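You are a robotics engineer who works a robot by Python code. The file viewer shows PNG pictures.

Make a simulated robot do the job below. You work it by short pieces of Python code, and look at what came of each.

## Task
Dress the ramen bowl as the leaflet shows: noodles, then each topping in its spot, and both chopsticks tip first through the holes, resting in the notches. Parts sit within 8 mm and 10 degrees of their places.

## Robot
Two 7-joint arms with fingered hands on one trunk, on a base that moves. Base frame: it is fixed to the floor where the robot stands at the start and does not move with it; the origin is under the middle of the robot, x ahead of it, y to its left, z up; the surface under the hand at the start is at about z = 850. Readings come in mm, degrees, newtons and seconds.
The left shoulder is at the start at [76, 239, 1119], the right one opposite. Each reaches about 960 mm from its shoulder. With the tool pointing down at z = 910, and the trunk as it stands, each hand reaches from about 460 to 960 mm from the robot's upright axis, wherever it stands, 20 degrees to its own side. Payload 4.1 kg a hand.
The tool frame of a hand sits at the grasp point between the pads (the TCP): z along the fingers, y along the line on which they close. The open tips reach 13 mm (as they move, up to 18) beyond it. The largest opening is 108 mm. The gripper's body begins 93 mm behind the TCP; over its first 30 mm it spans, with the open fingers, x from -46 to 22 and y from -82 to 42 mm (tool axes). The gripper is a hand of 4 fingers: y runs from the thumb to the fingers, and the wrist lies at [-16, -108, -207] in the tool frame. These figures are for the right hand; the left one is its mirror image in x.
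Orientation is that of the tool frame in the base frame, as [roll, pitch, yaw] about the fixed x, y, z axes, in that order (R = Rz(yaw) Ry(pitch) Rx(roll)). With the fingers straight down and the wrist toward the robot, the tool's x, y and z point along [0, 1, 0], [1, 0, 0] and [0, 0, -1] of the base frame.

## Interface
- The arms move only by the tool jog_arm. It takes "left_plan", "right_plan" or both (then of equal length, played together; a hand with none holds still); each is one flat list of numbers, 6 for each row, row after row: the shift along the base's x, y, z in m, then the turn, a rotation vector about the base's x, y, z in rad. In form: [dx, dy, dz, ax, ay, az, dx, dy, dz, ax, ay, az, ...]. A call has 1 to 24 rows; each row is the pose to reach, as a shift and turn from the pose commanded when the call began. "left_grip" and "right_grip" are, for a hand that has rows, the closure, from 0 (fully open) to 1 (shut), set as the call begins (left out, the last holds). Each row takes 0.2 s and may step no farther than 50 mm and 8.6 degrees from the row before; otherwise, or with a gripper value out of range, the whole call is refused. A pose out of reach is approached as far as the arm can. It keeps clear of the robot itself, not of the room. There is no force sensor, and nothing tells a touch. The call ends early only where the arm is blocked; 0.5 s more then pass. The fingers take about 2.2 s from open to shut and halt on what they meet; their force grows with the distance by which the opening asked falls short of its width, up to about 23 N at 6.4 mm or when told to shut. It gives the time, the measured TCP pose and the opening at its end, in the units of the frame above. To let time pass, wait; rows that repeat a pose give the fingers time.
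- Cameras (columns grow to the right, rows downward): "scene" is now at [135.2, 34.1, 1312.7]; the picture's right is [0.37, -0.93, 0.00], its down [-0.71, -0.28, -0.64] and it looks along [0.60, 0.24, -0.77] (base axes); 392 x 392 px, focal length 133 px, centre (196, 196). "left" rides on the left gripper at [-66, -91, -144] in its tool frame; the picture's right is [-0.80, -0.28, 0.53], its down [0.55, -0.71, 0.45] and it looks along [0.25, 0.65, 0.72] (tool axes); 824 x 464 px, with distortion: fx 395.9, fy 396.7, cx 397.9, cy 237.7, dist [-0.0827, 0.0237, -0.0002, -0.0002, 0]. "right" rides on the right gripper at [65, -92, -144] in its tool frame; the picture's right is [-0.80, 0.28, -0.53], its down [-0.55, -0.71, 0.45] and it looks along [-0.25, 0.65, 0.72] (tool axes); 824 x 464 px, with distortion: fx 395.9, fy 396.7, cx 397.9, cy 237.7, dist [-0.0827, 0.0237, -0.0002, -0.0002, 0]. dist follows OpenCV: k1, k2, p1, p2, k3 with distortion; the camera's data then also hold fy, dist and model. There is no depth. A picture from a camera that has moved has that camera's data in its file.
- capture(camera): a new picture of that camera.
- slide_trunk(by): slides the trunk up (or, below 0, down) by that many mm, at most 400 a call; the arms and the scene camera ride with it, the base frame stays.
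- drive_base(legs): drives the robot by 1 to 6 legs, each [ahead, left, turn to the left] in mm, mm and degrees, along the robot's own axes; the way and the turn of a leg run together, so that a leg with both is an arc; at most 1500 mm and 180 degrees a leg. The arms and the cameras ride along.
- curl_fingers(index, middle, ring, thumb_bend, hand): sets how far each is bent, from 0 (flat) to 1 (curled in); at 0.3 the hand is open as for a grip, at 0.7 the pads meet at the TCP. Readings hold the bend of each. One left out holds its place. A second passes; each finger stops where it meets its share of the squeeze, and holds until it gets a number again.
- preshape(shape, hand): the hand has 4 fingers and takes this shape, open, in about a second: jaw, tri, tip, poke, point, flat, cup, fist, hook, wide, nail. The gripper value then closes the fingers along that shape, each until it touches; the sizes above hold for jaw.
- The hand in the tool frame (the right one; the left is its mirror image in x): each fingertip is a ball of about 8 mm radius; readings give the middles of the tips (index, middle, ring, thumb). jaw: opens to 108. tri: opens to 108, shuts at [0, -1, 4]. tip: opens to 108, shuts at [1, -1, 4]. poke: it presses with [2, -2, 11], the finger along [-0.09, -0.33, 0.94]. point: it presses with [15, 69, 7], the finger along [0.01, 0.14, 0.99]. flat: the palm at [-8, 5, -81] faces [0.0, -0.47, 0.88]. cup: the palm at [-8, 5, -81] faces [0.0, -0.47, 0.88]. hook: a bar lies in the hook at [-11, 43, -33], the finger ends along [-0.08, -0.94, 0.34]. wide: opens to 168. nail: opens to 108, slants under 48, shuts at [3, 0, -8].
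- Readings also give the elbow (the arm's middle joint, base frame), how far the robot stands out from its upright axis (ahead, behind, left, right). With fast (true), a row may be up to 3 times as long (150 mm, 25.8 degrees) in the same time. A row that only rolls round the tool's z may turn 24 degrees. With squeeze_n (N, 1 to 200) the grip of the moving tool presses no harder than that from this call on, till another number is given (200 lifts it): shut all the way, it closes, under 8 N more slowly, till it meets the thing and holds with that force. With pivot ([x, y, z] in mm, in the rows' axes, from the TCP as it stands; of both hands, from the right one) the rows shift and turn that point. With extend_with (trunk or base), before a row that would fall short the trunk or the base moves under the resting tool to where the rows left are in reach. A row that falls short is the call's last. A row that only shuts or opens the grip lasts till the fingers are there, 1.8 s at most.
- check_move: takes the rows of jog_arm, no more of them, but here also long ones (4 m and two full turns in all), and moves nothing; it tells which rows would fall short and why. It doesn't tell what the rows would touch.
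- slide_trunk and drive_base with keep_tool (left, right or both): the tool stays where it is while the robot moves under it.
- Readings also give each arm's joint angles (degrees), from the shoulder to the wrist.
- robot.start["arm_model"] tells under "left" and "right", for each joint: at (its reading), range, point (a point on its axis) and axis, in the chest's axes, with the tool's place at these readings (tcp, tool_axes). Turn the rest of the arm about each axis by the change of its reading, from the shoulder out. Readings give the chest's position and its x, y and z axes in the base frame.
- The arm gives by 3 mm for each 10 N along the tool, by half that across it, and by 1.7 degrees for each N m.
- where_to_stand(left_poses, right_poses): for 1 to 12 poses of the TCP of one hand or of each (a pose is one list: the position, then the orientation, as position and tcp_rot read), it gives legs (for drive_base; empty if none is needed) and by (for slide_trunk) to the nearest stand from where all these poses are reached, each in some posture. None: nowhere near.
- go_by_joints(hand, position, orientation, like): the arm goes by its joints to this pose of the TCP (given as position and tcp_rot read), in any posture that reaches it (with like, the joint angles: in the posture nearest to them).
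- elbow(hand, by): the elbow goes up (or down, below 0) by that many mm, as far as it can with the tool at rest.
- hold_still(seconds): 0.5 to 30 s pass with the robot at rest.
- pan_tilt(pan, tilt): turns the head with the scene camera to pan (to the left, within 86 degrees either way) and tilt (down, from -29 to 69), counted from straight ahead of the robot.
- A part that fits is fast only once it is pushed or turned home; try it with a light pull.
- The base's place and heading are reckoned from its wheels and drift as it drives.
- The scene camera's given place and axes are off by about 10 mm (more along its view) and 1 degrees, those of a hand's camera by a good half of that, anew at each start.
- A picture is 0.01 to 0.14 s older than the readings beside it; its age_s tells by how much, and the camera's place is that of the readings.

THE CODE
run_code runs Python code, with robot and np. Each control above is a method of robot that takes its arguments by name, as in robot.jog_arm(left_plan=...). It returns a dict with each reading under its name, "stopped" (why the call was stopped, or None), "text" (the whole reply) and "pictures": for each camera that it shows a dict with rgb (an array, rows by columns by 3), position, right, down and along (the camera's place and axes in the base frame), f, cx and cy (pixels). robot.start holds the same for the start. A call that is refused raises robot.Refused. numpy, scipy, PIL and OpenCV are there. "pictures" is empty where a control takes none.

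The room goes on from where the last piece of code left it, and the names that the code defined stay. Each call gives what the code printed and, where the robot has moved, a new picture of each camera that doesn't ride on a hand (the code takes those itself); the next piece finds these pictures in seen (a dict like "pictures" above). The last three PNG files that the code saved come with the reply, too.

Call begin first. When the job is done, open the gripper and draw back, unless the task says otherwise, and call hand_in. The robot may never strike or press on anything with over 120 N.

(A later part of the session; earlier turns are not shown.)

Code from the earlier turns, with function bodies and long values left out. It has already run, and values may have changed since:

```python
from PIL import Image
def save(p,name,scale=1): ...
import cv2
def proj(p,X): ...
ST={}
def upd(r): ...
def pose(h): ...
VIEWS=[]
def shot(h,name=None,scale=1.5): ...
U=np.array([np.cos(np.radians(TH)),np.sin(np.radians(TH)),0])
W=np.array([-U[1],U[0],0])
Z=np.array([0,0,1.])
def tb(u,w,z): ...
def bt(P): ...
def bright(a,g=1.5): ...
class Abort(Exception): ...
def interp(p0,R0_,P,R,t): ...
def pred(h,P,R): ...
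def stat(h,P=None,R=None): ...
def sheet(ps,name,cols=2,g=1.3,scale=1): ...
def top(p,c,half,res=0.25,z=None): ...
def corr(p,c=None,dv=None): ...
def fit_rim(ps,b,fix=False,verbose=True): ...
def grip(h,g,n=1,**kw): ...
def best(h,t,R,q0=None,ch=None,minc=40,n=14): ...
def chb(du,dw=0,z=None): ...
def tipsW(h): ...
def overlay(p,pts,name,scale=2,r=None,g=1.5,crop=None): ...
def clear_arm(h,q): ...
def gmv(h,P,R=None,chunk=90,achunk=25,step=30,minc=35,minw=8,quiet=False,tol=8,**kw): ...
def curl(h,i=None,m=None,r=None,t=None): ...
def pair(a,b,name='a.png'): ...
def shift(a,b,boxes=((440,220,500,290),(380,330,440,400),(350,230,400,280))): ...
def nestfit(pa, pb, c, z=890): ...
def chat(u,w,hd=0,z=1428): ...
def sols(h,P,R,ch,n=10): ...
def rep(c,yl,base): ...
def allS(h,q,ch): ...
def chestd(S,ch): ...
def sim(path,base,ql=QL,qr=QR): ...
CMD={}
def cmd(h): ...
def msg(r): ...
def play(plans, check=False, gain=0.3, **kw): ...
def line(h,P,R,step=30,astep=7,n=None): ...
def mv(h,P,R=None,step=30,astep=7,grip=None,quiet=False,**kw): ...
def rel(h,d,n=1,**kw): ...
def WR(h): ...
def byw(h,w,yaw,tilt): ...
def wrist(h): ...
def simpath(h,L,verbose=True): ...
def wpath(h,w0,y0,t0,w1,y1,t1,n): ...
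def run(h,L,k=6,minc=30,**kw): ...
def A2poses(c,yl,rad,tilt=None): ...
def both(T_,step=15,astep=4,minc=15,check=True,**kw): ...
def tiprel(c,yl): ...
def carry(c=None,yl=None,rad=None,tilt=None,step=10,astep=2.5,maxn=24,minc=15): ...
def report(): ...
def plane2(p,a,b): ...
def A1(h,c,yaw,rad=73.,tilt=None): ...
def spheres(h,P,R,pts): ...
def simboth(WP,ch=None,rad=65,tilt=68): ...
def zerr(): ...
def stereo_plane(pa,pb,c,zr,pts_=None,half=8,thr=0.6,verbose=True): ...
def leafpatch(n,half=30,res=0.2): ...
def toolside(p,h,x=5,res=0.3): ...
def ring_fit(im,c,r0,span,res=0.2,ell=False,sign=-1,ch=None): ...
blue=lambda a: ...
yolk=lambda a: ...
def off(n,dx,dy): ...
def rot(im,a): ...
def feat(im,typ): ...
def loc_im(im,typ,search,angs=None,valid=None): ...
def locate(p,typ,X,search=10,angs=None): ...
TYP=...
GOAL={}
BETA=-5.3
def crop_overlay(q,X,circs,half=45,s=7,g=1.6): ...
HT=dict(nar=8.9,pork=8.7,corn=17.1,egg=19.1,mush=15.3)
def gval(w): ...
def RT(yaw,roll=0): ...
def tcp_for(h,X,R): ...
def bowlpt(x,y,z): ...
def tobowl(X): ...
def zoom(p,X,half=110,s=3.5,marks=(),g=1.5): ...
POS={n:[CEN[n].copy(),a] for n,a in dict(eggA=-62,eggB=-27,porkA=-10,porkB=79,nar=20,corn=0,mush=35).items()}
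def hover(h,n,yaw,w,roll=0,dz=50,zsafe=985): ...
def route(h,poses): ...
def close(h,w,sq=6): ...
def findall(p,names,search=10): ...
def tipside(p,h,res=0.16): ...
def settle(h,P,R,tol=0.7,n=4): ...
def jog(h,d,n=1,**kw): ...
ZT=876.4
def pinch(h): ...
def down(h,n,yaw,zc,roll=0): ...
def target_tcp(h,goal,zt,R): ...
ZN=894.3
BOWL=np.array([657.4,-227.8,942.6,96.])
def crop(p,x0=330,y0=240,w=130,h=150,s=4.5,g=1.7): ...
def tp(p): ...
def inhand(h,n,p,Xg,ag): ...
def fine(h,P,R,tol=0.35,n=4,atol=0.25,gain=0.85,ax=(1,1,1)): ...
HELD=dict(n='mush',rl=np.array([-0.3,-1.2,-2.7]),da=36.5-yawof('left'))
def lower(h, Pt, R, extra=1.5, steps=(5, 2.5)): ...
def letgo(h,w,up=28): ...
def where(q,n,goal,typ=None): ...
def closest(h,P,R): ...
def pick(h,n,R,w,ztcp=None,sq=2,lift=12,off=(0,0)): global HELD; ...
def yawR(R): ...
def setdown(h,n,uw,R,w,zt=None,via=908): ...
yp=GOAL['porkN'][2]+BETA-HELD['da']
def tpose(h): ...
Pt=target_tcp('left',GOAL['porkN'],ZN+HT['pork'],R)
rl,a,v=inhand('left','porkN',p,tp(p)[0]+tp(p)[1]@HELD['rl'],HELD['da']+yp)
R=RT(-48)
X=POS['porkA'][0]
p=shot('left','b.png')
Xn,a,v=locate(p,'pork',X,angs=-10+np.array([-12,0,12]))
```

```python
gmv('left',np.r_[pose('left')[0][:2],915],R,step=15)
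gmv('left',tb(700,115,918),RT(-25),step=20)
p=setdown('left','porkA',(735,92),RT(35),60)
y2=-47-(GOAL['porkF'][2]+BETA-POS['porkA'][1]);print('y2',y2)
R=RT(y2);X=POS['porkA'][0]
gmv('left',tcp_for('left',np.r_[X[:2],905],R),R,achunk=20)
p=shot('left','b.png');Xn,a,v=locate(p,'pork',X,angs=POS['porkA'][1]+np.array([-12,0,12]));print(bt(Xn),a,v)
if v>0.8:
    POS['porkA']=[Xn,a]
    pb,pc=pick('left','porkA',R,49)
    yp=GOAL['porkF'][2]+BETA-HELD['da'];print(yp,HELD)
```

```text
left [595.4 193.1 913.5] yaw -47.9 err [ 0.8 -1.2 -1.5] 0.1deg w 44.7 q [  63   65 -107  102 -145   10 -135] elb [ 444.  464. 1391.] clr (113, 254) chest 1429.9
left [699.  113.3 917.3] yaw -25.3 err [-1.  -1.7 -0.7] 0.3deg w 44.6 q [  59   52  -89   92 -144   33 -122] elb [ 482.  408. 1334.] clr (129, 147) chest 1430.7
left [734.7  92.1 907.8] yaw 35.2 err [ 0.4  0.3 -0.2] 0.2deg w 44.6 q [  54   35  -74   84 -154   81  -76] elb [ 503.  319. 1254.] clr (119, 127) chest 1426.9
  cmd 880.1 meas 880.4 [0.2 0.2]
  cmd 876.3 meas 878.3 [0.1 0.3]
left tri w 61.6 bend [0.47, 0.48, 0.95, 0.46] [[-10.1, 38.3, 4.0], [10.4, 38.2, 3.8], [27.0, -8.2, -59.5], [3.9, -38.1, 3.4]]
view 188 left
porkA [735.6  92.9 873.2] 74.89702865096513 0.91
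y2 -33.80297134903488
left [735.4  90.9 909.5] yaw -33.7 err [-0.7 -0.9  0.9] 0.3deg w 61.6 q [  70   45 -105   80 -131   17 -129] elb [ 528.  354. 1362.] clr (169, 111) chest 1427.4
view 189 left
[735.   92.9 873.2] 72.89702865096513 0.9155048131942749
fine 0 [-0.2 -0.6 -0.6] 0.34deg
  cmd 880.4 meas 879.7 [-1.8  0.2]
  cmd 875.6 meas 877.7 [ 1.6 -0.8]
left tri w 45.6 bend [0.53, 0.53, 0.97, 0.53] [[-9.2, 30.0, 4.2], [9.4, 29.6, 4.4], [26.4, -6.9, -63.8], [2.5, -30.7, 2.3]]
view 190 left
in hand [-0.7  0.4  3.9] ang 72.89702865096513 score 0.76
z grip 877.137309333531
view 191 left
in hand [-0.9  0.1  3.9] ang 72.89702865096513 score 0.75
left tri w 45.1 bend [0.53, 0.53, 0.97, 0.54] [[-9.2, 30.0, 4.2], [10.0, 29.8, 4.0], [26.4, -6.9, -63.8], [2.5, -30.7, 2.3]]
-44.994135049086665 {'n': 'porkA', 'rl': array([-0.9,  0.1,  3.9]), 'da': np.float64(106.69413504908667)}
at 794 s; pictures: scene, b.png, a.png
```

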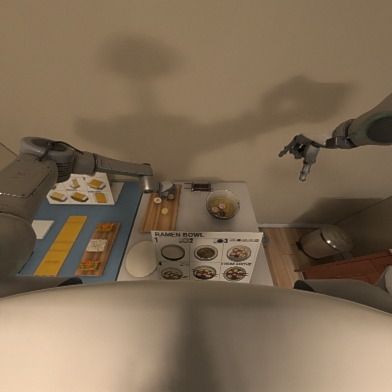

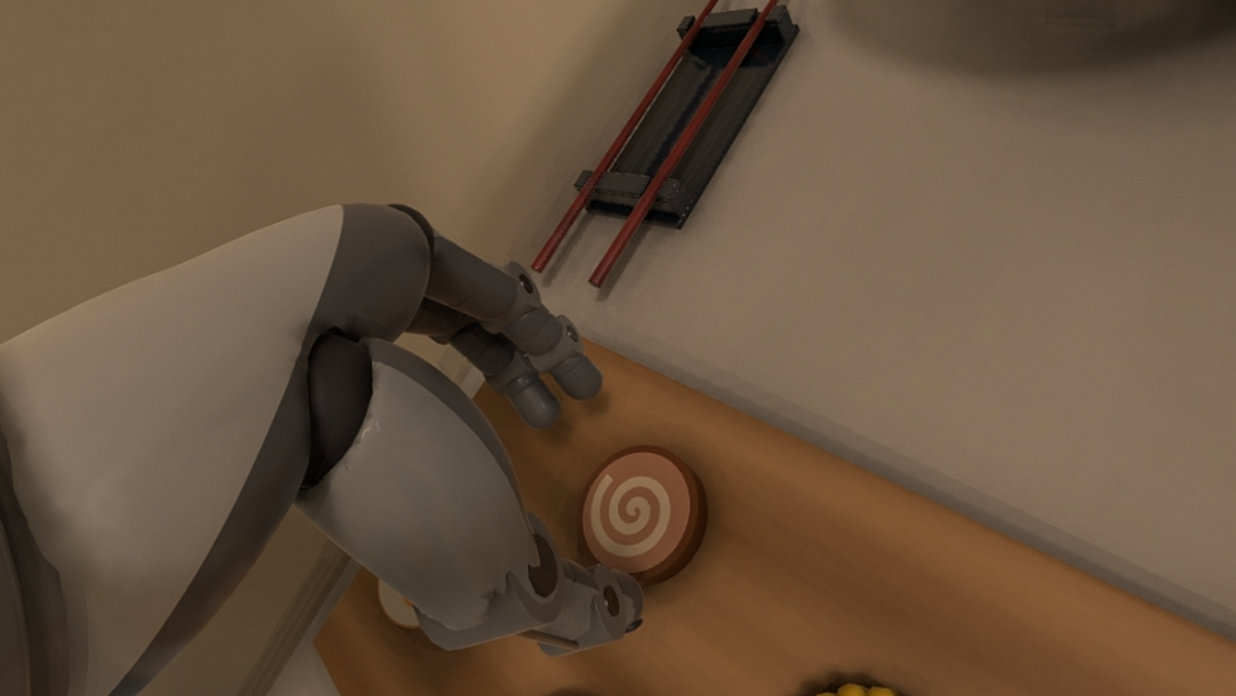

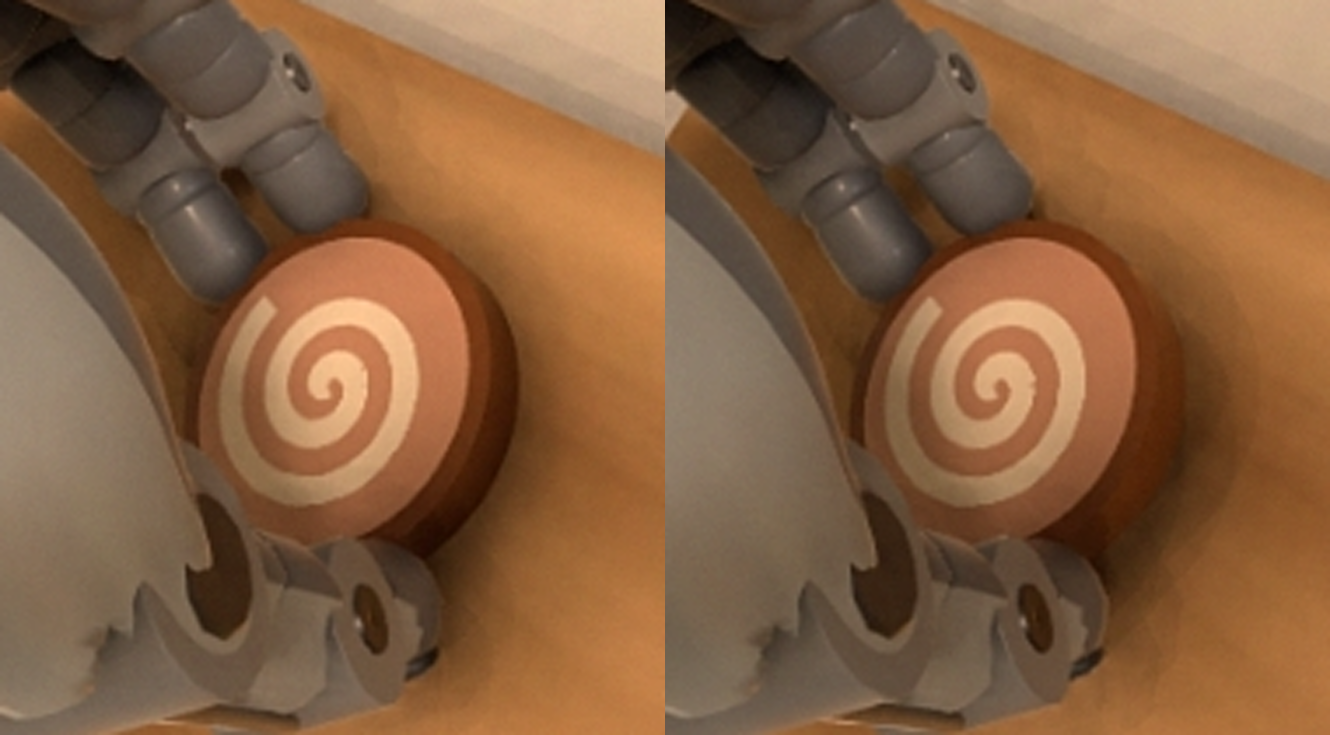

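```python
def carry(h,n,goal,R,zabove=14):
    Pt=target_tcp(h,goal,ZN+HT[TYP[n]],R)
    P0,R0=pose(h)
    gmv(h,np.r_[P0[:2],925],R0,step=15,quiet=True)
    gmv(h,tb(720,20,972),interp(P0,R0,P0,R,0.4)[1],step=20,quiet=True)
    if ST[h+'_elbow'][2]<1400: upd(robot.elbow(hand=h,by=60));CMD.pop(h,None)
    gmv(h,np.r_[Pt[:2],978],R,step=20,achunk=15,minc=25)
    p=shot(h);rl,a,v=inhand(h,n,p,tp(p)[0]+tp(p)[1]@HELD['rl'],HELD['da']+yawR(R))
    if v<0.55 or np.linalg.norm(rl-HELD['rl'])>3: save(p,'a.png',1.5);raise Abort('hold changed')
    HELD['rl']=rl;Pt=target_tcp(h,goal,ZN+HT[TYP[n]],R)
    gmv(h,Pt+Z*(zabove+8),R,step=10,chunk=28,minc=25,quiet=True)
    fine(h,Pt+Z*(zabove+4),R,tol=0.9,n=2,atol=0.5,gain=0.8)
    p=shot(h,'a.png');rl,a,v=inhand(h,n,p,tp(p)[0]+tp(p)[1]@HELD['rl'],HELD['da']+yawR(R));stat(h)
    print(tobowl(tp(p)[0]+tp(p)[1]@rl),a-BETA)
    return Pt
R=RT(-46);yp=-46
Pt=carry('left','porkF',[-41.5,26.3],R)
```

```text
left [ 688.7 -187.3  977.7] yaw -46.1 err [ 0.7  0.9 -0.3] 0.4deg w 45.9 q [  80   20  -98   78 -128   34 -127] elb [ 573.  179. 1371.] clr (111, 161) chest 1426.8
view 192 left
in hand [-0.7  0.3  3.9] ang 62.69413504908667 score 0.76
fine 2 [0.7 0.3 0.1] 0.39deg
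view 193 left
in hand [-0.9  0.1  3.9] ang 63.69413504908667 score 0.73
left [ 688.1 -188.1  925.6] yaw -46.2  w 45.2 q [  75   16 -100   71 -129   30 -129] elb [ 565.  165. 1335.] clr (122, 159) chest 1426.8
[-42.   26.9] 68.99413504908667
at 806 s; pictures: scene, a.png
```

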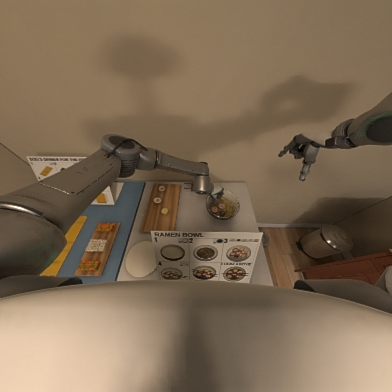

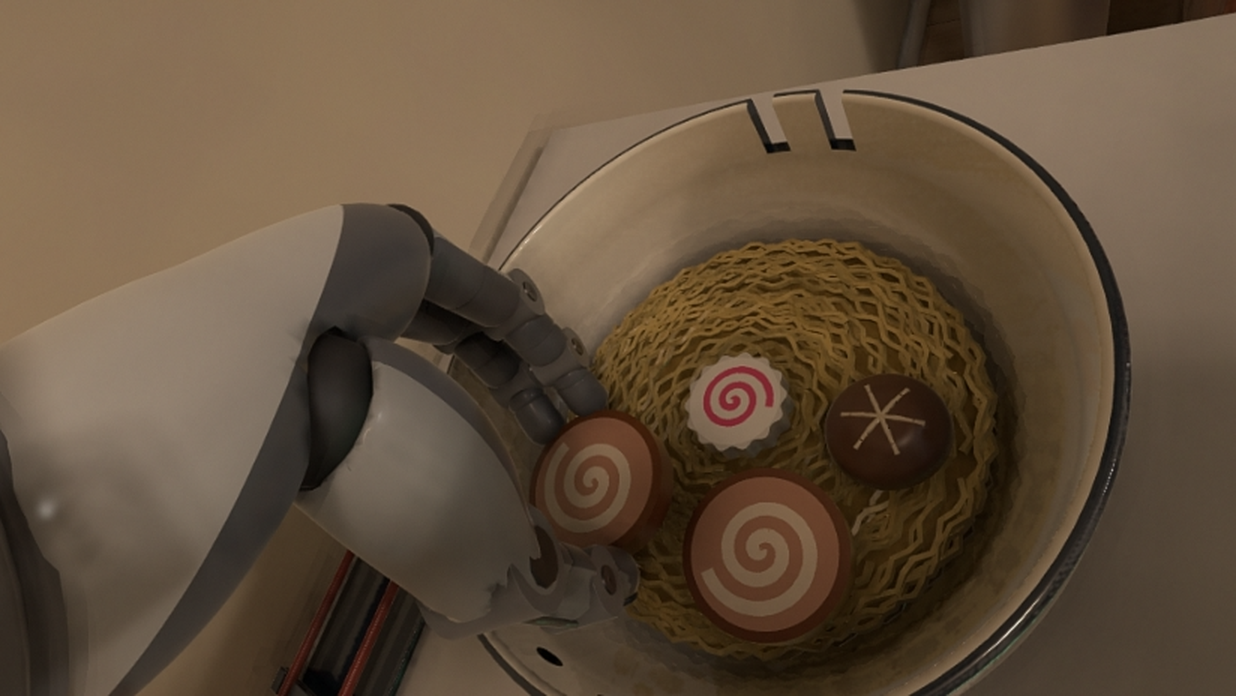

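```python
print([tobowl(t) for t in tipsW('left')[[0,1,3]]],np.linalg.norm(tobowl(tipsW('left')[3])-[-40.5,-27])-8-24.5)
lower('left',Pt,R,extra=0.5,steps=(9,3))
p0=shot('left')
letgo('left',53)
gmv('left',np.r_[pose('left')[0][:2]-W[:2]*10,965],R,step=15,minc=25)
gmv('left',tb(665,-170,990),RT(-25),achunk=15,minc=25)
p=shot('left')
for n in ('porkF','porkN','nar','mush'):where(p,n,GOAL[n])
fit_rim([corr(p)],BOWL,fix=True);sheet([p0,p],'a.png')
```

```text
[array([-15.8,  43.6]), array([-30.5,  56. ]), array([-64.4,   5.4])] 7.7264602162153935
  cmd 915.9 meas 915.9 [-0.3 -0.3]
  cmd 909.9 meas 910.5 [1.  1.1]
  cmd 906.4 meas 907.7 [0.2 0.4]
view 194 left
left tri w 55.1 bend [0.5, 0.5, 0.97, 0.5] [[-8.3, 35.8, 3.0], [9.9, 33.9, 5.1], [26.4, -6.9, -63.8], [3.1, -35.6, 2.5]]
left [ 687.7 -197.7  965.4] yaw -46.1 err [-0.4  0.7  0.4] 0.2deg w 53.8 q [  79   17  -99   76 -128   34 -127] elb [ 572.  169. 1361.] clr (110, 162) chest 1429.0
left [ 665.3 -171.   990.3] yaw -25.0 err [ 0.3 -1.   0.3] 0.2deg w 53.8 q [  77   20  -92   90 -142   57 -100] elb [ 576.  188. 1356.] clr (87, 183) chest 1429.0
view 195 left
  porkF [-40.9  25.8] err [ 0.6 -0.2] ang err 0 score 0.86
  porkN [-39.9 -26.5] err [0.5 1.5] ang err 0 score 0.98
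  nar [ 1.8 -0.1] err [ 1.8 -0.1] ang err -2 score 0.98
  mush [  5.7 -47.2] err [1.7 1.7] ang err 2 score 0.93
rim [656.93, -228.63, 942.6, 96.0] 57 mad 0.21
at 815 s; pictures: scene, a.png
```

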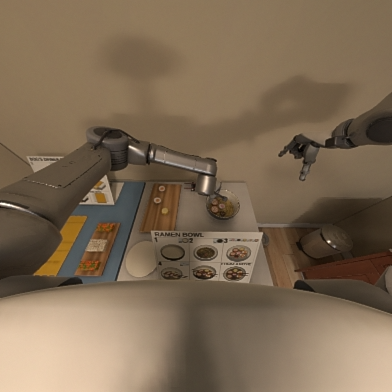

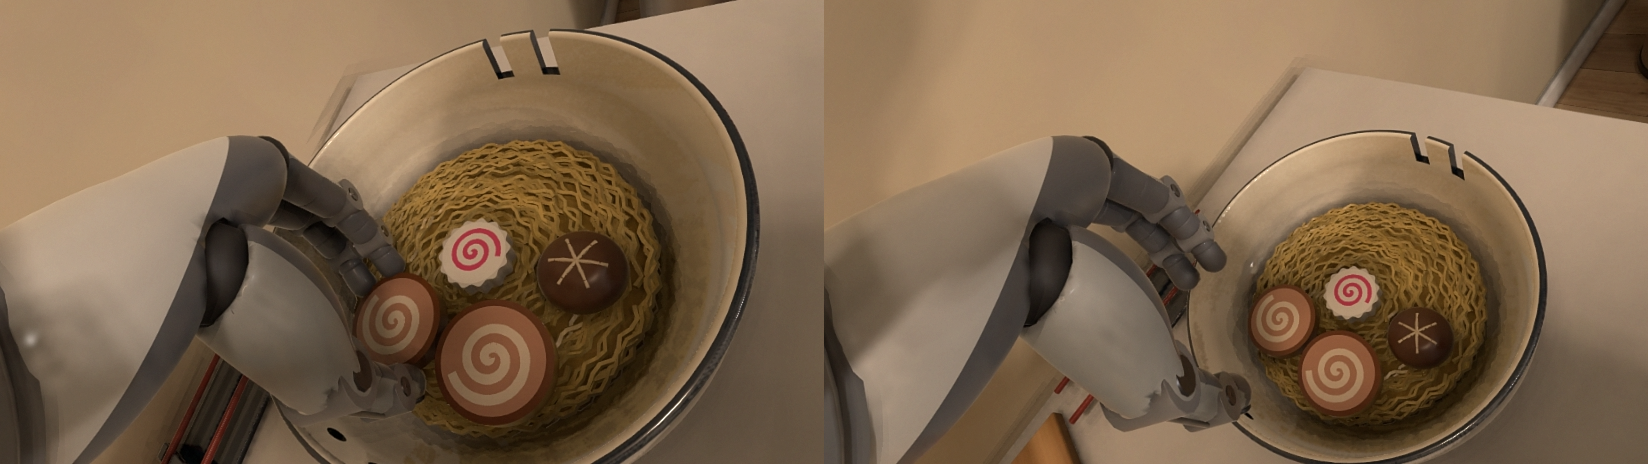

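```python
R=RT(-27);X=POS['eggB'][0]
grip('left',gval(51),squeeze_n=200)
gmv('left',tb(700,100,985),R)
gmv('left',tcp_for('left',np.r_[X[:2],915],R),R,chunk=60,step=20,minc=25)
p=shot('left','a.png');Xn,a,v=locate(p,'egg',X,angs=-27+np.array([-12,0,12]));print(bt(Xn),a,v,bt(Xn-X))
if v>0.8:POS['eggB']=[Xn,a]
t=top(corr(p),Xn,40,0.125);Image.fromarray(bright(t,1.5)).save('b.png')
for y in (-62,-55,-50):
    Rr=RT(y);print(y,closest('left',tcp_for('left',np.r_[POS['eggA'][0][:2],880],Rr),Rr),pred('left',tcp_for('left',np.r_[POS['eggA'][0][:2],880],Rr),Rr)[1:])
print([j['range'] for j in robot.start['arm_model']['left']['joints']] if 'joints' in robot.start['arm_model']['left'] else robot.start['arm_model']['left'])
```

```text
left [699.5 100.9 985.4] yaw -26.9 err [-0.5  0.9  0.4] 0.3deg w 51.3 q [  75   54 -102  100 -140   32 -112] elb [ 511.  395. 1420.] clr (123, 147) chest 1427.0
left [708.3 174.5 918.1] yaw -27.0 err [-0.5  0.6 -0.5] 0.3deg w 51.3 q [  68   56 -104   90 -144   20 -114] elb [ 492.  414. 1388.] clr (152, 138) chest 1427.0
view 196 left
[706.4 175.2 883.5] -32.0 0.9176017642021179 [-1.8  0.3  0. ]
-62 (np.int64(6), 28, array([ 448.,  214., 1393.]), np.float64(58.0), 233, 233, array([  80,   26, -146,   46, -141,  -34, -109])) (np.float64(0.007938142422109285), (233, 53))
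-55 (np.int64(6), 28, array([ 449.,  217., 1399.]), np.float64(58.0), 239, 239, array([  81,   27, -146,   49, -136,  -28, -109])) (np.float64(0.13537309748433418), (239, 50))
-50 (np.int64(14), 28, array([ 648.,  246., 1253.]), np.float64(48.0), 242, 242, array([  81,   28, -145,   52, -133,  -24, -109])) (np.float64(0.0636234969821528), (242, 49))
{'at': [14.86, 103.69, 24.19, 119.99, -80.51, 85.64, -141.15], 'range': [[-66.0, 170.0], [-23.0, 147.0], [-147.0, 147.0], [2.0, 144.0], [-164.0, 164.0], [-115.0, 115.0], [-172.0, 172.0]], 'point': [[66.2, 163.9, 0.8], [71.8, 237.3, 1.6], [73.5, 348.8, 29.2], [101.9, 603.8, 112.8], [184.6, 561.6, 172.2], [301.1, 370.2, 239.1], [334.4, 370.3, 195.4]], 'axis': [[0.001, -0.9549, -0.297], [0.9657, -0.0762, 0.2482], [-0.0149, -0.9706, -0.2401], [0.6321, 0.177, -0.7544], [-0.6636, 0.6264, -0.409], [0.4989, 0.7779, 0.382], [-0.6063, -0.0017, 0.7953]], 'slides': [False, False, False, False, False, False, False], 'tcp': [410.5, 354.5, 32.8], 'tool_axes': [[0.0, 1.0, 0.0022], [1.0, 0.0, 0.0056], [0.0056, 0.0022, -1.0]]}
at 822 s; pictures: scene, a.png, b.png
```

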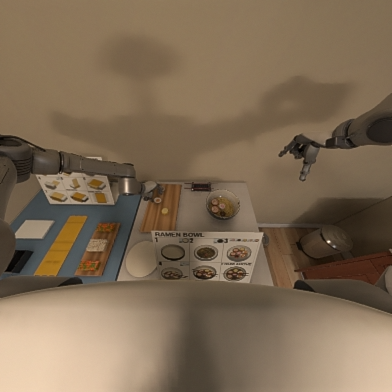

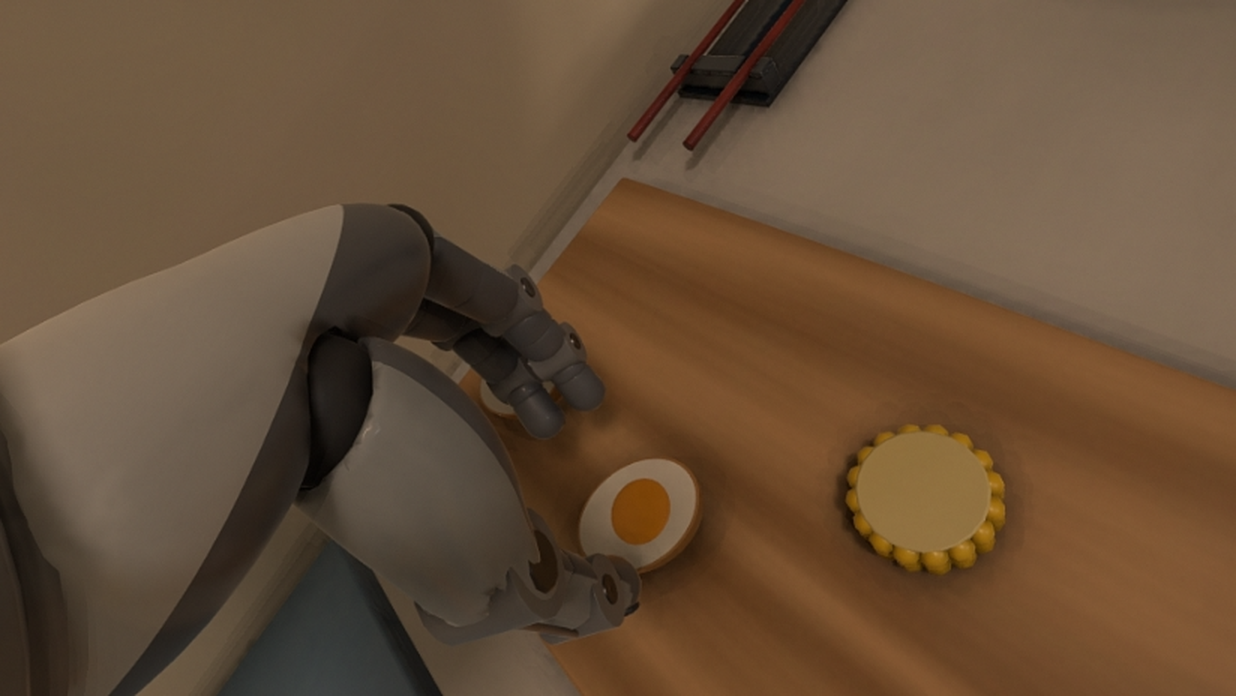

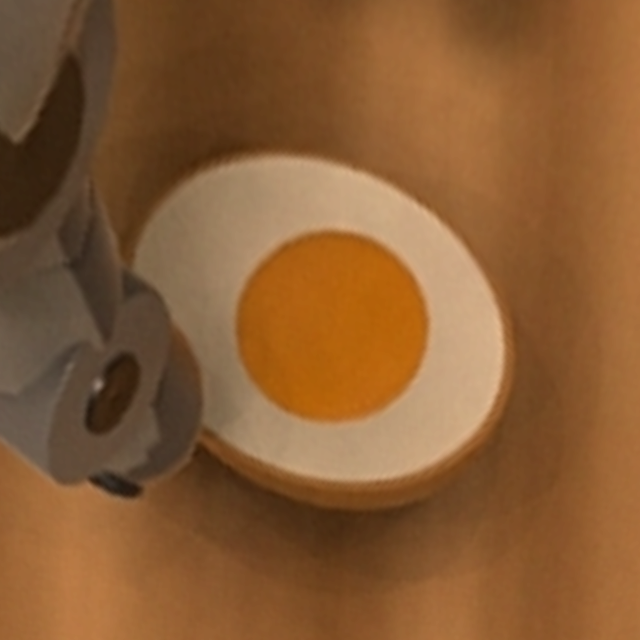

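```python
from scipy.optimize import least_squares
from scipy.ndimage import map_coordinates,gaussian_filter
def eggfit(p,X,a0,free=False,show=None,AB=None):
    res=0.125;t=top(corr(p),X,36,res).astype(float);n=t.shape[0];c=(n-1)/2
    s=gaussian_filter(t[...,2]/(t[...,0]+4),2);lum=gaussian_filter(t.sum(-1),2)
    AB=EAB if AB is None else AB
    par=np.array([0,0,a0,AB[0],AB[1]],float)
    def ell(par,th):
        ca,sa=np.cos(np.radians(par[2])),np.sin(np.radians(par[2]));x,y=par[3]*np.cos(th),par[4]*np.sin(th)
        nx,ny=np.cos(th)/par[3],np.sin(th)/par[4];l=np.hypot(nx,ny);nx,ny=nx/l,ny/l
        return np.c_[par[0]+ca*x-sa*y,par[1]+sa*x+ca*y],np.c_[ca*nx-sa*ny,sa*nx+ca*ny]
    for rng in (4,2,1.2):
        th=np.linspace(0,2*np.pi,120,endpoint=False);E,N=ell(par,th);ds=np.arange(-rng,rng+.01,0.1);pts=[]
        for e,nn in zip(E,N):
            q=e+ds[:,None]*nn;sm=lambda A,q:map_coordinates(A,[c-q[:,1]/res,c+q[:,0]/res],order=1)
            g=sm(s,q-0.6*nn)-sm(s,q+0.6*nn);i=g.argmax()
            if g[i]>0.06 and 0<i<len(ds)-1:pts.append(q[i])
        pts=np.array(pts)
        def f(v):
            pp=np.r_[v,par[3:]] if not free else v
            ca,sa=np.cos(np.radians(pp[2])),np.sin(np.radians(pp[2]));d=pts-pp[:2];x=ca*d[:,0]+sa*d[:,1];y=-sa*d[:,0]+ca*d[:,1]
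            return (np.hypot(x/pp[3],y/pp[4])-1)*np.hypot(x,y)
        r=least_squares(f,par if free else par[:3],loss='cauchy',f_scale=0.3);par[:len(r.x)]=r.x
    Xn=X-W*par[0]+U*par[1]
    yk=(s<0.16)&(np.hypot(*(np.mgrid[:n,:n]-np.array([c-par[1]/res,c+par[0]/res])[:,None,None]))*res<15.5)
    yy,xx=np.nonzero(yk);yo=np.array([(xx.mean()-c)*res-par[0],(c-yy.mean())*res-par[1]]) if len(xx) else np.zeros(2)
    print('  egg',bt(Xn),'ang %.1f'%par[2],'ab',par[3:].round(1),'n',len(pts),'mad %.2f'%np.median(np.abs(r.fun)),'yolk along %.1f'%(yo@[np.cos(np.radians(par[2])),np.sin(np.radians(par[2]))]))
    if show:
        im=bright(t.astype(np.uint8),1.5).copy()
        for q in pts:cv2.circle(im,(int(c+q[0]/res),int(c-q[1]/res)),2,(0,0,255),-1)
        cv2.polylines(im,[np.int32([(c+e[0]/res,c-e[1]/res) for e in ell(par,th)[0]])],True,(0,255,0),1);Image.fromarray(im).save(show)
    return Xn,par[2],len(pts)
EAB=(24.3,18.8)
Xn,a,_=eggfit(p,POS['eggB'][0],-30,free=True,show='a.png')
for q in VIEWS[100:]:
    if q['cam']=='scene':continue
    for n in ('eggA','eggB'):
        uv=proj(corr(q),POS[n][0])[0];d=POS[n][0]-np.array(q['position'])
        if 30<uv[0]<790 and 30<uv[1]<434 and np.linalg.norm(d)<330 and d@np.array(q['along'])>0:
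            v=locate(q,'egg',POS[n][0],angs=np.array([POS[n][1]]))[2]
            if v>0.85:print(q['id'],n,end='');eggfit(q,POS[n][0],POS[n][1],free=True)
```

```text
egg [706.6 175.5 883.5] ang -29.1 ab [24.5 19.1] n 103 mad 0.09 yolk along 2.1
130 eggA  egg [799.6 157.3 883.7] ang -58.8 ab [25.  19.6] n 120 mad 0.11 yolk along 1.8
131 eggA  egg [799.3 157.6 883.7] ang -58.6 ab [25.1 19.4] n 120 mad 0.11 yolk along 2.9
132 eggA  egg [799.8 155.1 883.7] ang -59.1 ab [24.8 19.3] n 120 mad 0.11 yolk along 2.0
174 eggB  egg [709.6 175.1 883.5] ang -33.2 ab [24.8 19.6] n 98 mad 0.10 yolk along 3.0
196 eggB  egg [706.6 175.5 883.5] ang -29.1 ab [24.5 19.1] n 103 mad 0.01 yolk along 2.1
at 822 s; pictures: a.png
```

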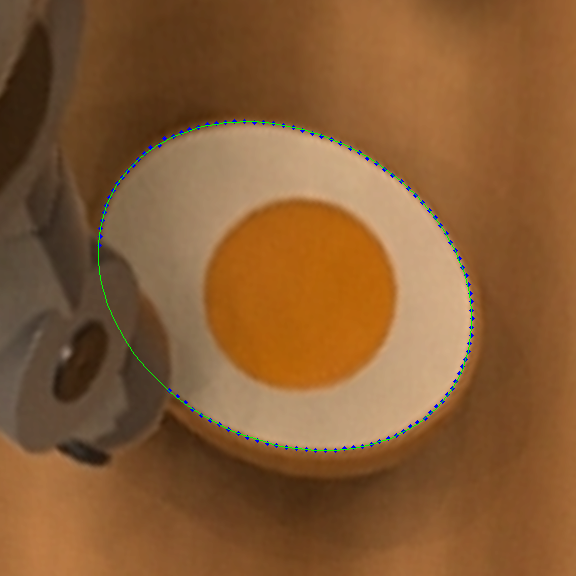

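```python
EAB=(24.8,19.3)
POS['eggB']=[Xn,-29.1];POS['eggA'][1]=-58.9
R=RT(-29)
pb,pc=pick('left','eggB',R,39,ztcp=ZT+7.5,off=(-2,0))
for q in (pb,pc):
    P1,R1=tp(q);Xe,a,_=eggfit(q,P1+R1@HELD['rl'],-29,free=True);print(R1.T@(Xe-P1),a-yawR(R1))
```

```text
fine 2 [0.5 1.3 0.9] 0.45deg
  cmd 887.9 meas 888.1 [0.4 0.1]
  cmd 883.1 meas 882.9 [0.3 0.4]
left tri w 33.0 bend [0.58, 0.58, 0.97, 0.57] [[-9.4, 22.6, 4.0], [8.5, 23.7, 5.0], [27.0, -7.5, -63.1], [2.0, -26.6, 3.4]]
view 197 left
in hand [ 3.6  0.7 -0.5] ang -34.099999999999994 score 0.79
z grip 882.9734158491048
view 198 left
in hand [ 3.6  0.7 -0.5] ang -34.099999999999994 score 0.78
left tri w 33.0 bend [0.58, 0.58, 0.97, 0.57] [[-9.4, 22.6, 4.0], [8.5, 23.7, 5.0], [27.0, -7.5, -63.1], [2.0, -26.6, 3.4]]
  egg [708.2 177.8 883.5] ang -27.0 ab [25.7 19.3] n 75 mad 0.10 yolk along 3.0
[ 4.8  0.1 -0.5] 2.193676968137403
  egg [708.1 175.6 894.9] ang -31.9 ab [24.5 18.8] n 77 mad 0.09 yolk along 1.8
[ 3.6  0.7 -0.5] -2.6430405800874937
at 829 s; pictures: scene, a.png
```

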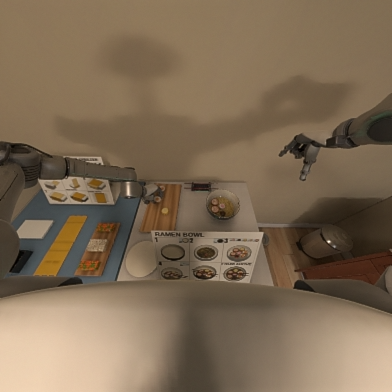

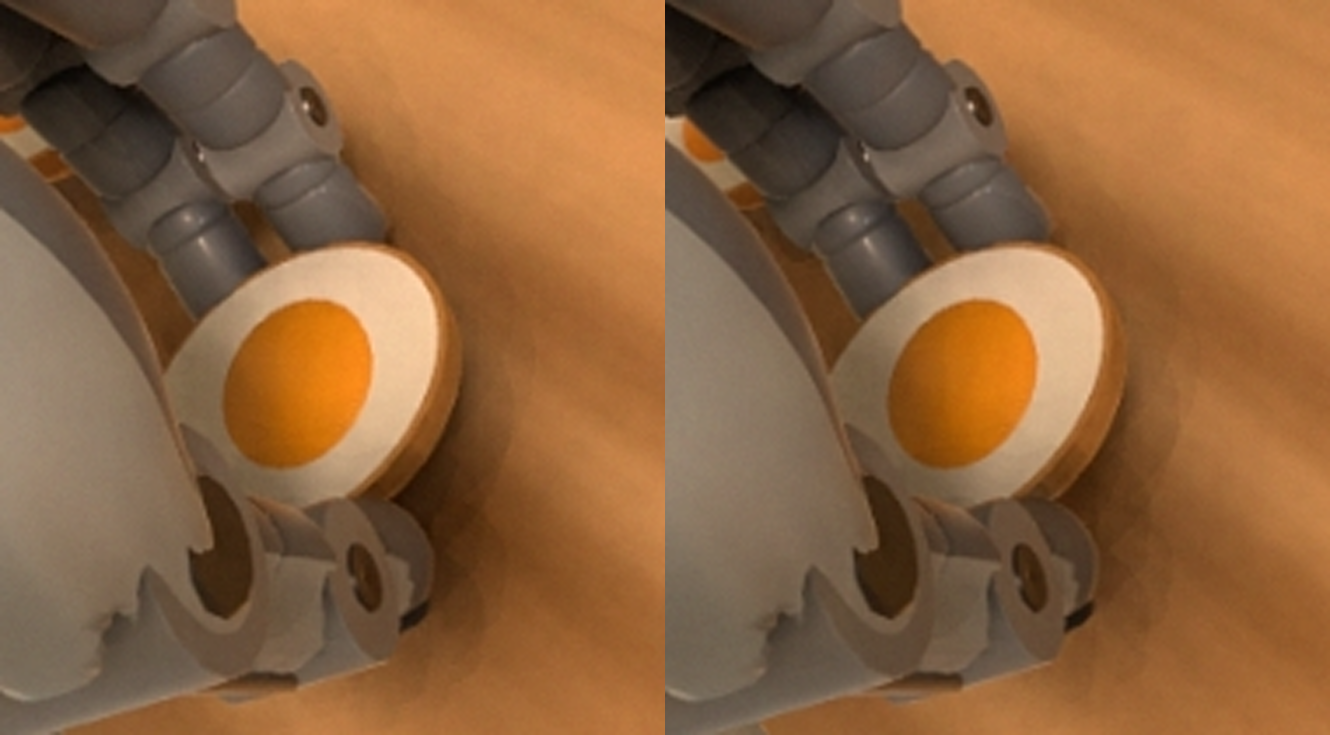

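```python
P1,R1=tp(pc);Xe,a,_=eggfit(pc,P1+R1@HELD['rl'],-31,AB=(24.5,18.9));HELD['da']=a-yawR(R1);HELD['rl']=R1.T@(Xe-P1);print(HELD)
yp=GOAL['eggN'][2]+BETA-HELD['da'];R=RT(yp);print(yp)
Pt=carry('left','eggN',[43.8,-24.8],R,zabove=18)
p=VIEWS[-1];P1,R1=tp(p);Xe,a,_=eggfit(p,P1+R1@HELD['rl'],-33,AB=(24.5,18.9));print(tobowl(Xe),a-BETA)
print([tobowl(t) for t in tipsW('left')[[0,1,3]]])
```

```text
egg [708.1 175.7 894.9] ang -31.3 ab [24.5 18.9] n 76 mad 0.09 yolk along 1.9
{'n': 'eggB', 'rl': array([ 3.7,  0.6, -0.5]), 'da': np.float64(-2.0176526726578032)}
-31.282347327342194
left [ 625.4 -271.7  978.3] yaw -31.3 err [-0.8  0.3  0.3] 0.2deg w 33.0 q [  90    3 -106   79 -134   48  -90] elb [ 564.   55. 1403.] clr (45, 223) chest 1424.0
view 199 left
in hand [ 3.8  0.2 -0.5] ang -26.299999999999983 score 0.79
fine 1 [-0.2 -0.3  0.2] 0.34deg
view 200 left
in hand [ 3.7  0.6 -0.5] ang -32.29999999999998 score 0.84
left [ 626.7 -272.8  934.9] yaw -31.5  w 33.0 q [  86    0 -108   73 -136   46  -90] elb [ 553.   48. 1368.] clr (47, 221) chest 1424.0
[ 44.1 -25. ] -26.999999999999982
  egg [ 628.6 -269.3  935.8] ang -31.3 ab [24.5 18.9] n 75 mad 0.10 yolk along 2.4
[ 44.  -24.9] -25.97563361380447
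[array([ 66.1, -10.3]), array([50. , -0.4]), array([ 34.1, -49.4])]
at 841 s; pictures: scene, a.png
```

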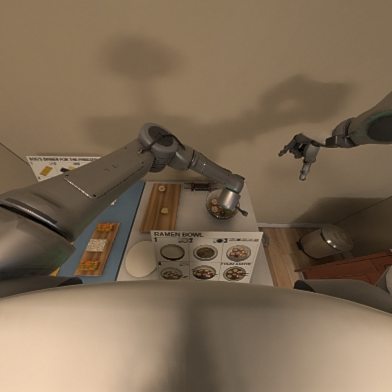

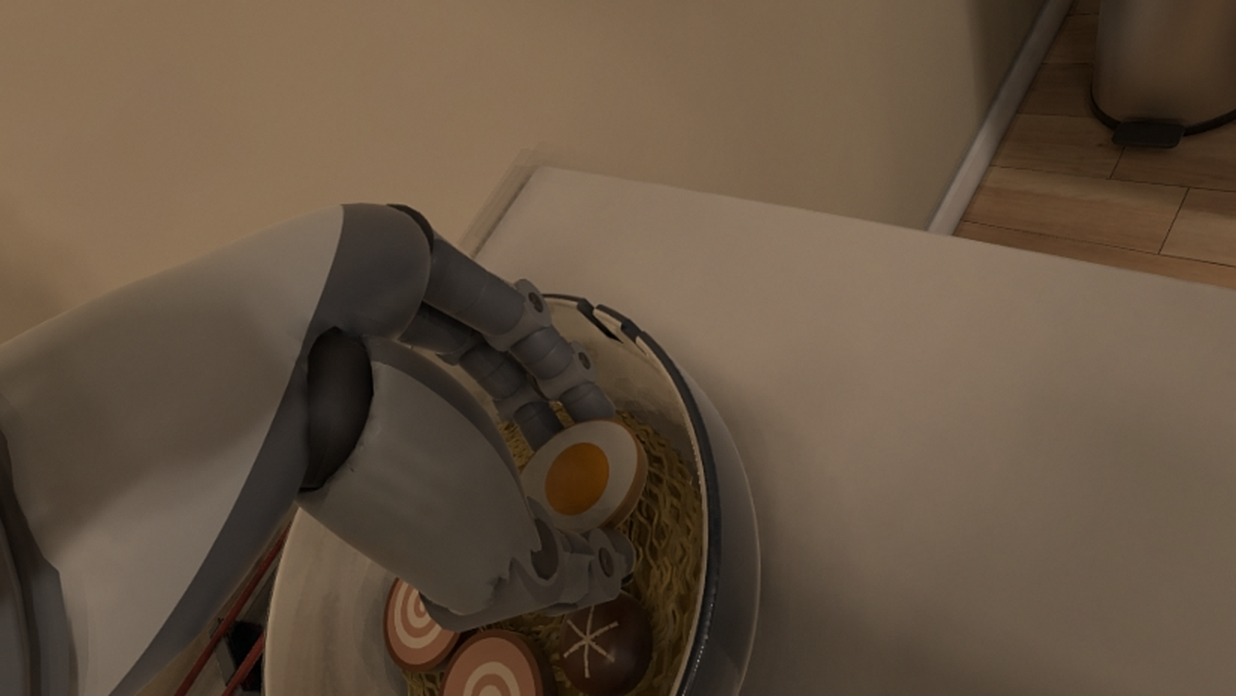

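```python
R=RT(yp-1);Pt=target_tcp('left',[43.8,-24.8],ZN+HT['egg'],R)
mv('left',Pt+Z*14,R,step=5,quiet=True)
lower('left',Pt,R,extra=0.5,steps=(8,3))
p0=shot('left');P1,R1=tp(p0);Xe,a,_=eggfit(p0,P1+R1@HELD['rl'],-33,AB=(24.5,18.9));print(tobowl(Xe),a-BETA)
letgo('left',43)
gmv('left',np.r_[pose('left')[0][:2]+W[:2]*10,970],R,step=15,minc=25)
gmv('left',tb(665,-170,990),RT(-25),achunk=15,minc=25)
p=shot('left')
for n in ('eggN','porkF','porkN','nar','mush'):where(p,n,GOAL[n])
Xe,a,_=eggfit(p,bowlpt(44,-25,ZN+19.1),-33,free=True);print(tobowl(Xe),a-BETA)
fit_rim([corr(p)],BOWL,fix=True);sheet([p0,p],'a.png')
```

```text
cmd 920.9 meas 920.1 [-0.1  0.9]
  cmd 915.9 meas 916.5 [-0.7 -0.3]
  cmd 912.4 meas 912.6 [-0.1  0.4]
view 201 left
  egg [ 628.8 -269.   913.2] ang -32.1 ab [24.5 18.9] n 73 mad 0.10 yolk along 2.5
[ 43.6 -24.7] -26.767621275943444
left tri w 43.4 bend [0.54, 0.54, 0.95, 0.54] [[-9.5, 29.4, 4.5], [9.3, 29.1, 4.3], [26.3, -7.6, -59.8], [2.0, -29.8, 3.4]]
left [ 626.3 -262.   971. ] yaw -32.3 err [-0.2 -1.   1. ] 0.4deg w 43.4 q [  87    5 -104   80 -136   48  -92] elb [ 567.   74. 1388.] clr (47, 220) chest 1424.6
left [ 664.3 -170.5  989.8] yaw -25.2 err [-0.7 -0.5 -0.2] 0.4deg w 43.4 q [  88   17 -105   89 -137   50  -88] elb [ 582.  146. 1414.] clr (88, 182) chest 1423.8
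view 202 left
  eggN [ 42.5 -25.5] err [-0.7 -2.5] ang err 3 score 0.99
  porkF [-42.1  25.6] err [-0.6 -0.4] ang err 0 score 0.85
  porkN [-41.2 -26.3] err [-0.8  1.7] ang err 0 score 0.98
  nar [0.6 0.1] err [0.6 0.1] ang err -3 score 0.99
  mush [  4.5 -47. ] err [0.4 1.8] ang err 2 score 0.94
  egg [ 628.4 -267.7  913.4] ang -30.7 ab [24.3 19.1] n 118 mad 0.10 yolk along 2.1
[ 42.5 -25.2] -25.442975485938792
rim [657.03, -226.88, 942.6, 96.0] 55 mad 0.16
at 850 s; pictures: scene, a.png
```

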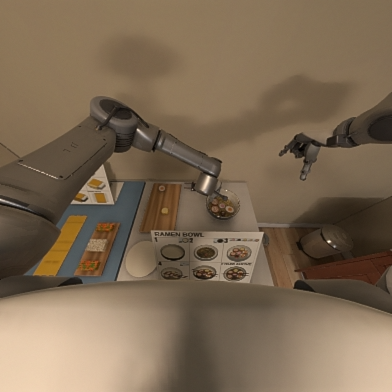

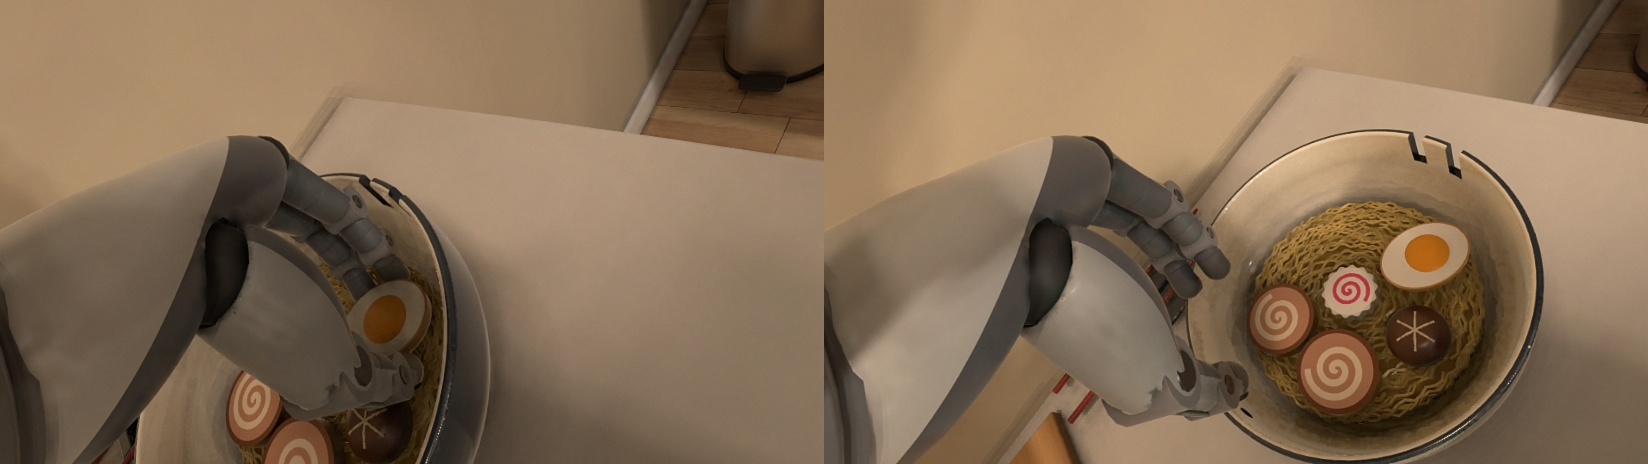

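```python
Rr=RT(23);print(pred('left',bowlpt(45,25,914),Rr),closest('left',bowlpt(45,25,914),Rr))
R=RT(-58);X=POS['eggA'][0]
grip('left',gval(51),squeeze_n=200)
gmv('left',tb(740,80,985),RT(-40))
gmv('left',tcp_for('left',np.r_[X[:2],918],R),R,chunk=50,step=20,minc=25,achunk=12)
p=shot('left','a.png');Xn,a,_=eggfit(p,X,-59,free=True);Xn,a,_=eggfit(p,X,-59,AB=(24.5,19.1));print(bt(Xn-X))
```

```text
(array([  75.6,  -15. ,  -94.5,   39.5, -133.4,   73.7,  -71.9]), np.float64(0.12138022623611681), (76, 178)) (np.int64(16), 28, array([ 546., -211., 1181.]), np.float64(48.0), 76, 76, array([  76,  -15,  -95,   40, -133,   74,  -72]))
left [741.5  78.6 984.7] yaw -40.0 err [ 1.5 -1.4 -0.3] 0.2deg w 50.2 q [  91   42 -125   88 -138   10 -106] elb [ 560.  306. 1477.] clr (162, 107) chest 1425.3
left [797.8 155.7 922.3] yaw -57.9 err [-2.3 -0.   0.7] 0.2deg w 50.2 q [  85   33 -138   58 -150  -25 -104] elb [ 570.  270. 1412.] clr (255, 52) chest 1424.7
view 203 left
  egg [803.7 161.9 883.7] ang -65.0 ab [24.3 19.2] n 96 mad 0.00 yolk along 1.9
  egg [803.8 162.  883.7] ang -64.5 ab [24.5 19.1] n 94 mad 0.10 yolk along 2.0
[3.6 5.1 0. ]
at 857 s; pictures: scene, a.png
```

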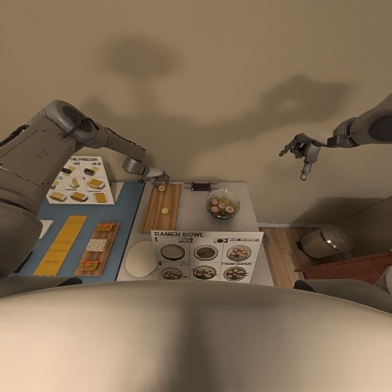

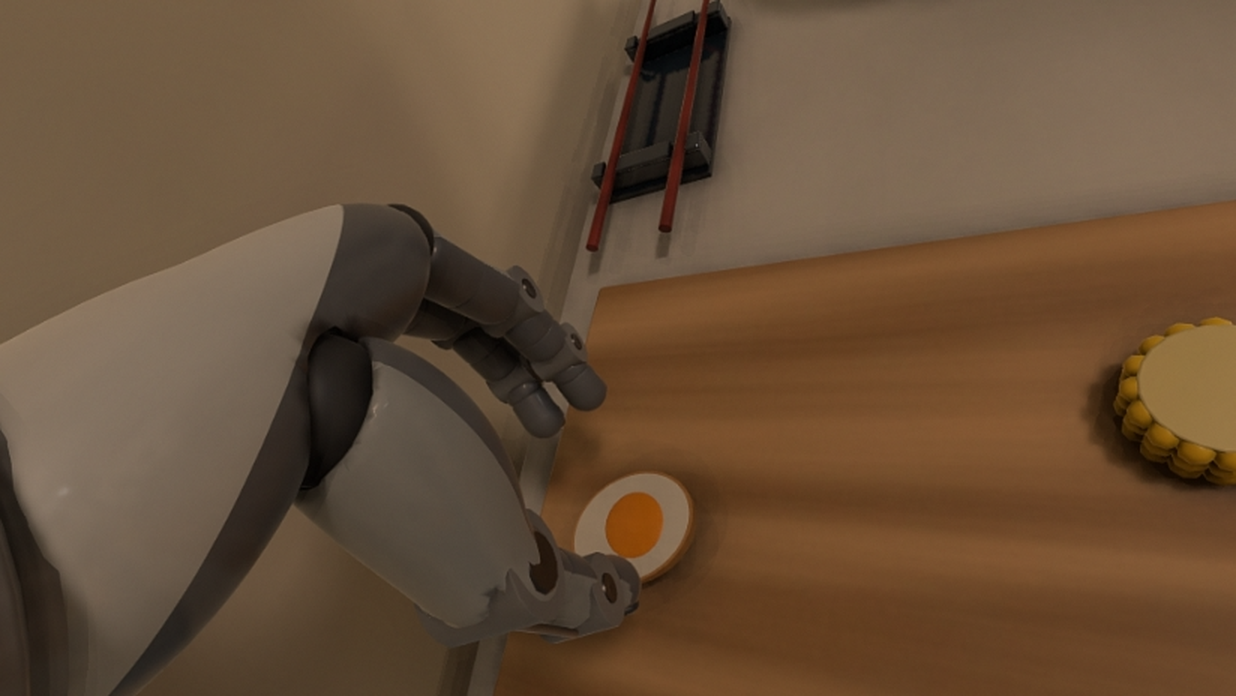

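```python
POS['eggA']=[Xn,-64.5];R=RT(-63)
gmv('left',tcp_for('left',np.r_[Xn[:2],908],R),R,step=10)
p=shot('left');Xn,a,_=eggfit(p,Xn,-64,AB=(24.5,19.1));POS['eggA']=[Xn,a]
pb,pc=pick('left','eggA',R,39,ztcp=ZT+8.5,off=(-3.5,0))
P1,R1=tp(pc);Xe,a,_=eggfit(pc,P1+R1@HELD['rl'],-64,AB=(24.5,18.9));HELD['da']=a-yawR(R1);HELD['rl']=R1.T@(Xe-P1);print(HELD)
```

```text
left [804.5 160.8 911.4] yaw -63.1 err [ 0.8  0.  -0.2] 0.2deg w 50.2 q [  82   31 -138   52 -153  -31 -104] elb [ 570.  263. 1393.] clr (256, 49) chest 1425.8
view 204 left
  egg [802.8 163.2 883.7] ang -64.5 ab [24.5 19.1] n 105 mad 0.10 yolk along 2.0
fine 1 [-0.3 -0.6  0.4] 0.11deg
  cmd 888.9 meas 888.7 [ 0.5 -0.8]
  cmd 884.1 meas 883.1 [-0.7 -0.2]
left tri w 31.4 bend [0.59, 0.57, 0.98, 0.58] [[-9.6, 21.8, 5.1], [9.1, 25.1, 4.1], [26.6, -7.3, -63.2], [1.9, -26.3, 2.4]]
view 205 left
in hand [ 4.4 -0.1 -0.2] ang -68.54527454971137 score 0.86
z grip 883.4129671863084
view 206 left
in hand [ 4.4 -0.1 -0.2] ang -68.54527454971137 score 0.86
left tri w 31.4 bend [0.59, 0.57, 0.98, 0.58] [[-9.6, 21.8, 5.1], [9.1, 25.1, 4.1], [26.6, -7.3, -63.2], [1.9, -26.3, 2.4]]
  egg [805.  162.  895.3] ang -67.9 ab [24.5 18.9] n 73 mad 0.10 yolk along 2.0
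{'n': 'eggA', 'rl': array([ 4.5,  0.1, -0.2]), 'da': np.float64(-4.940318435048084)}
at 864 s; pictures: scene, a.png
```

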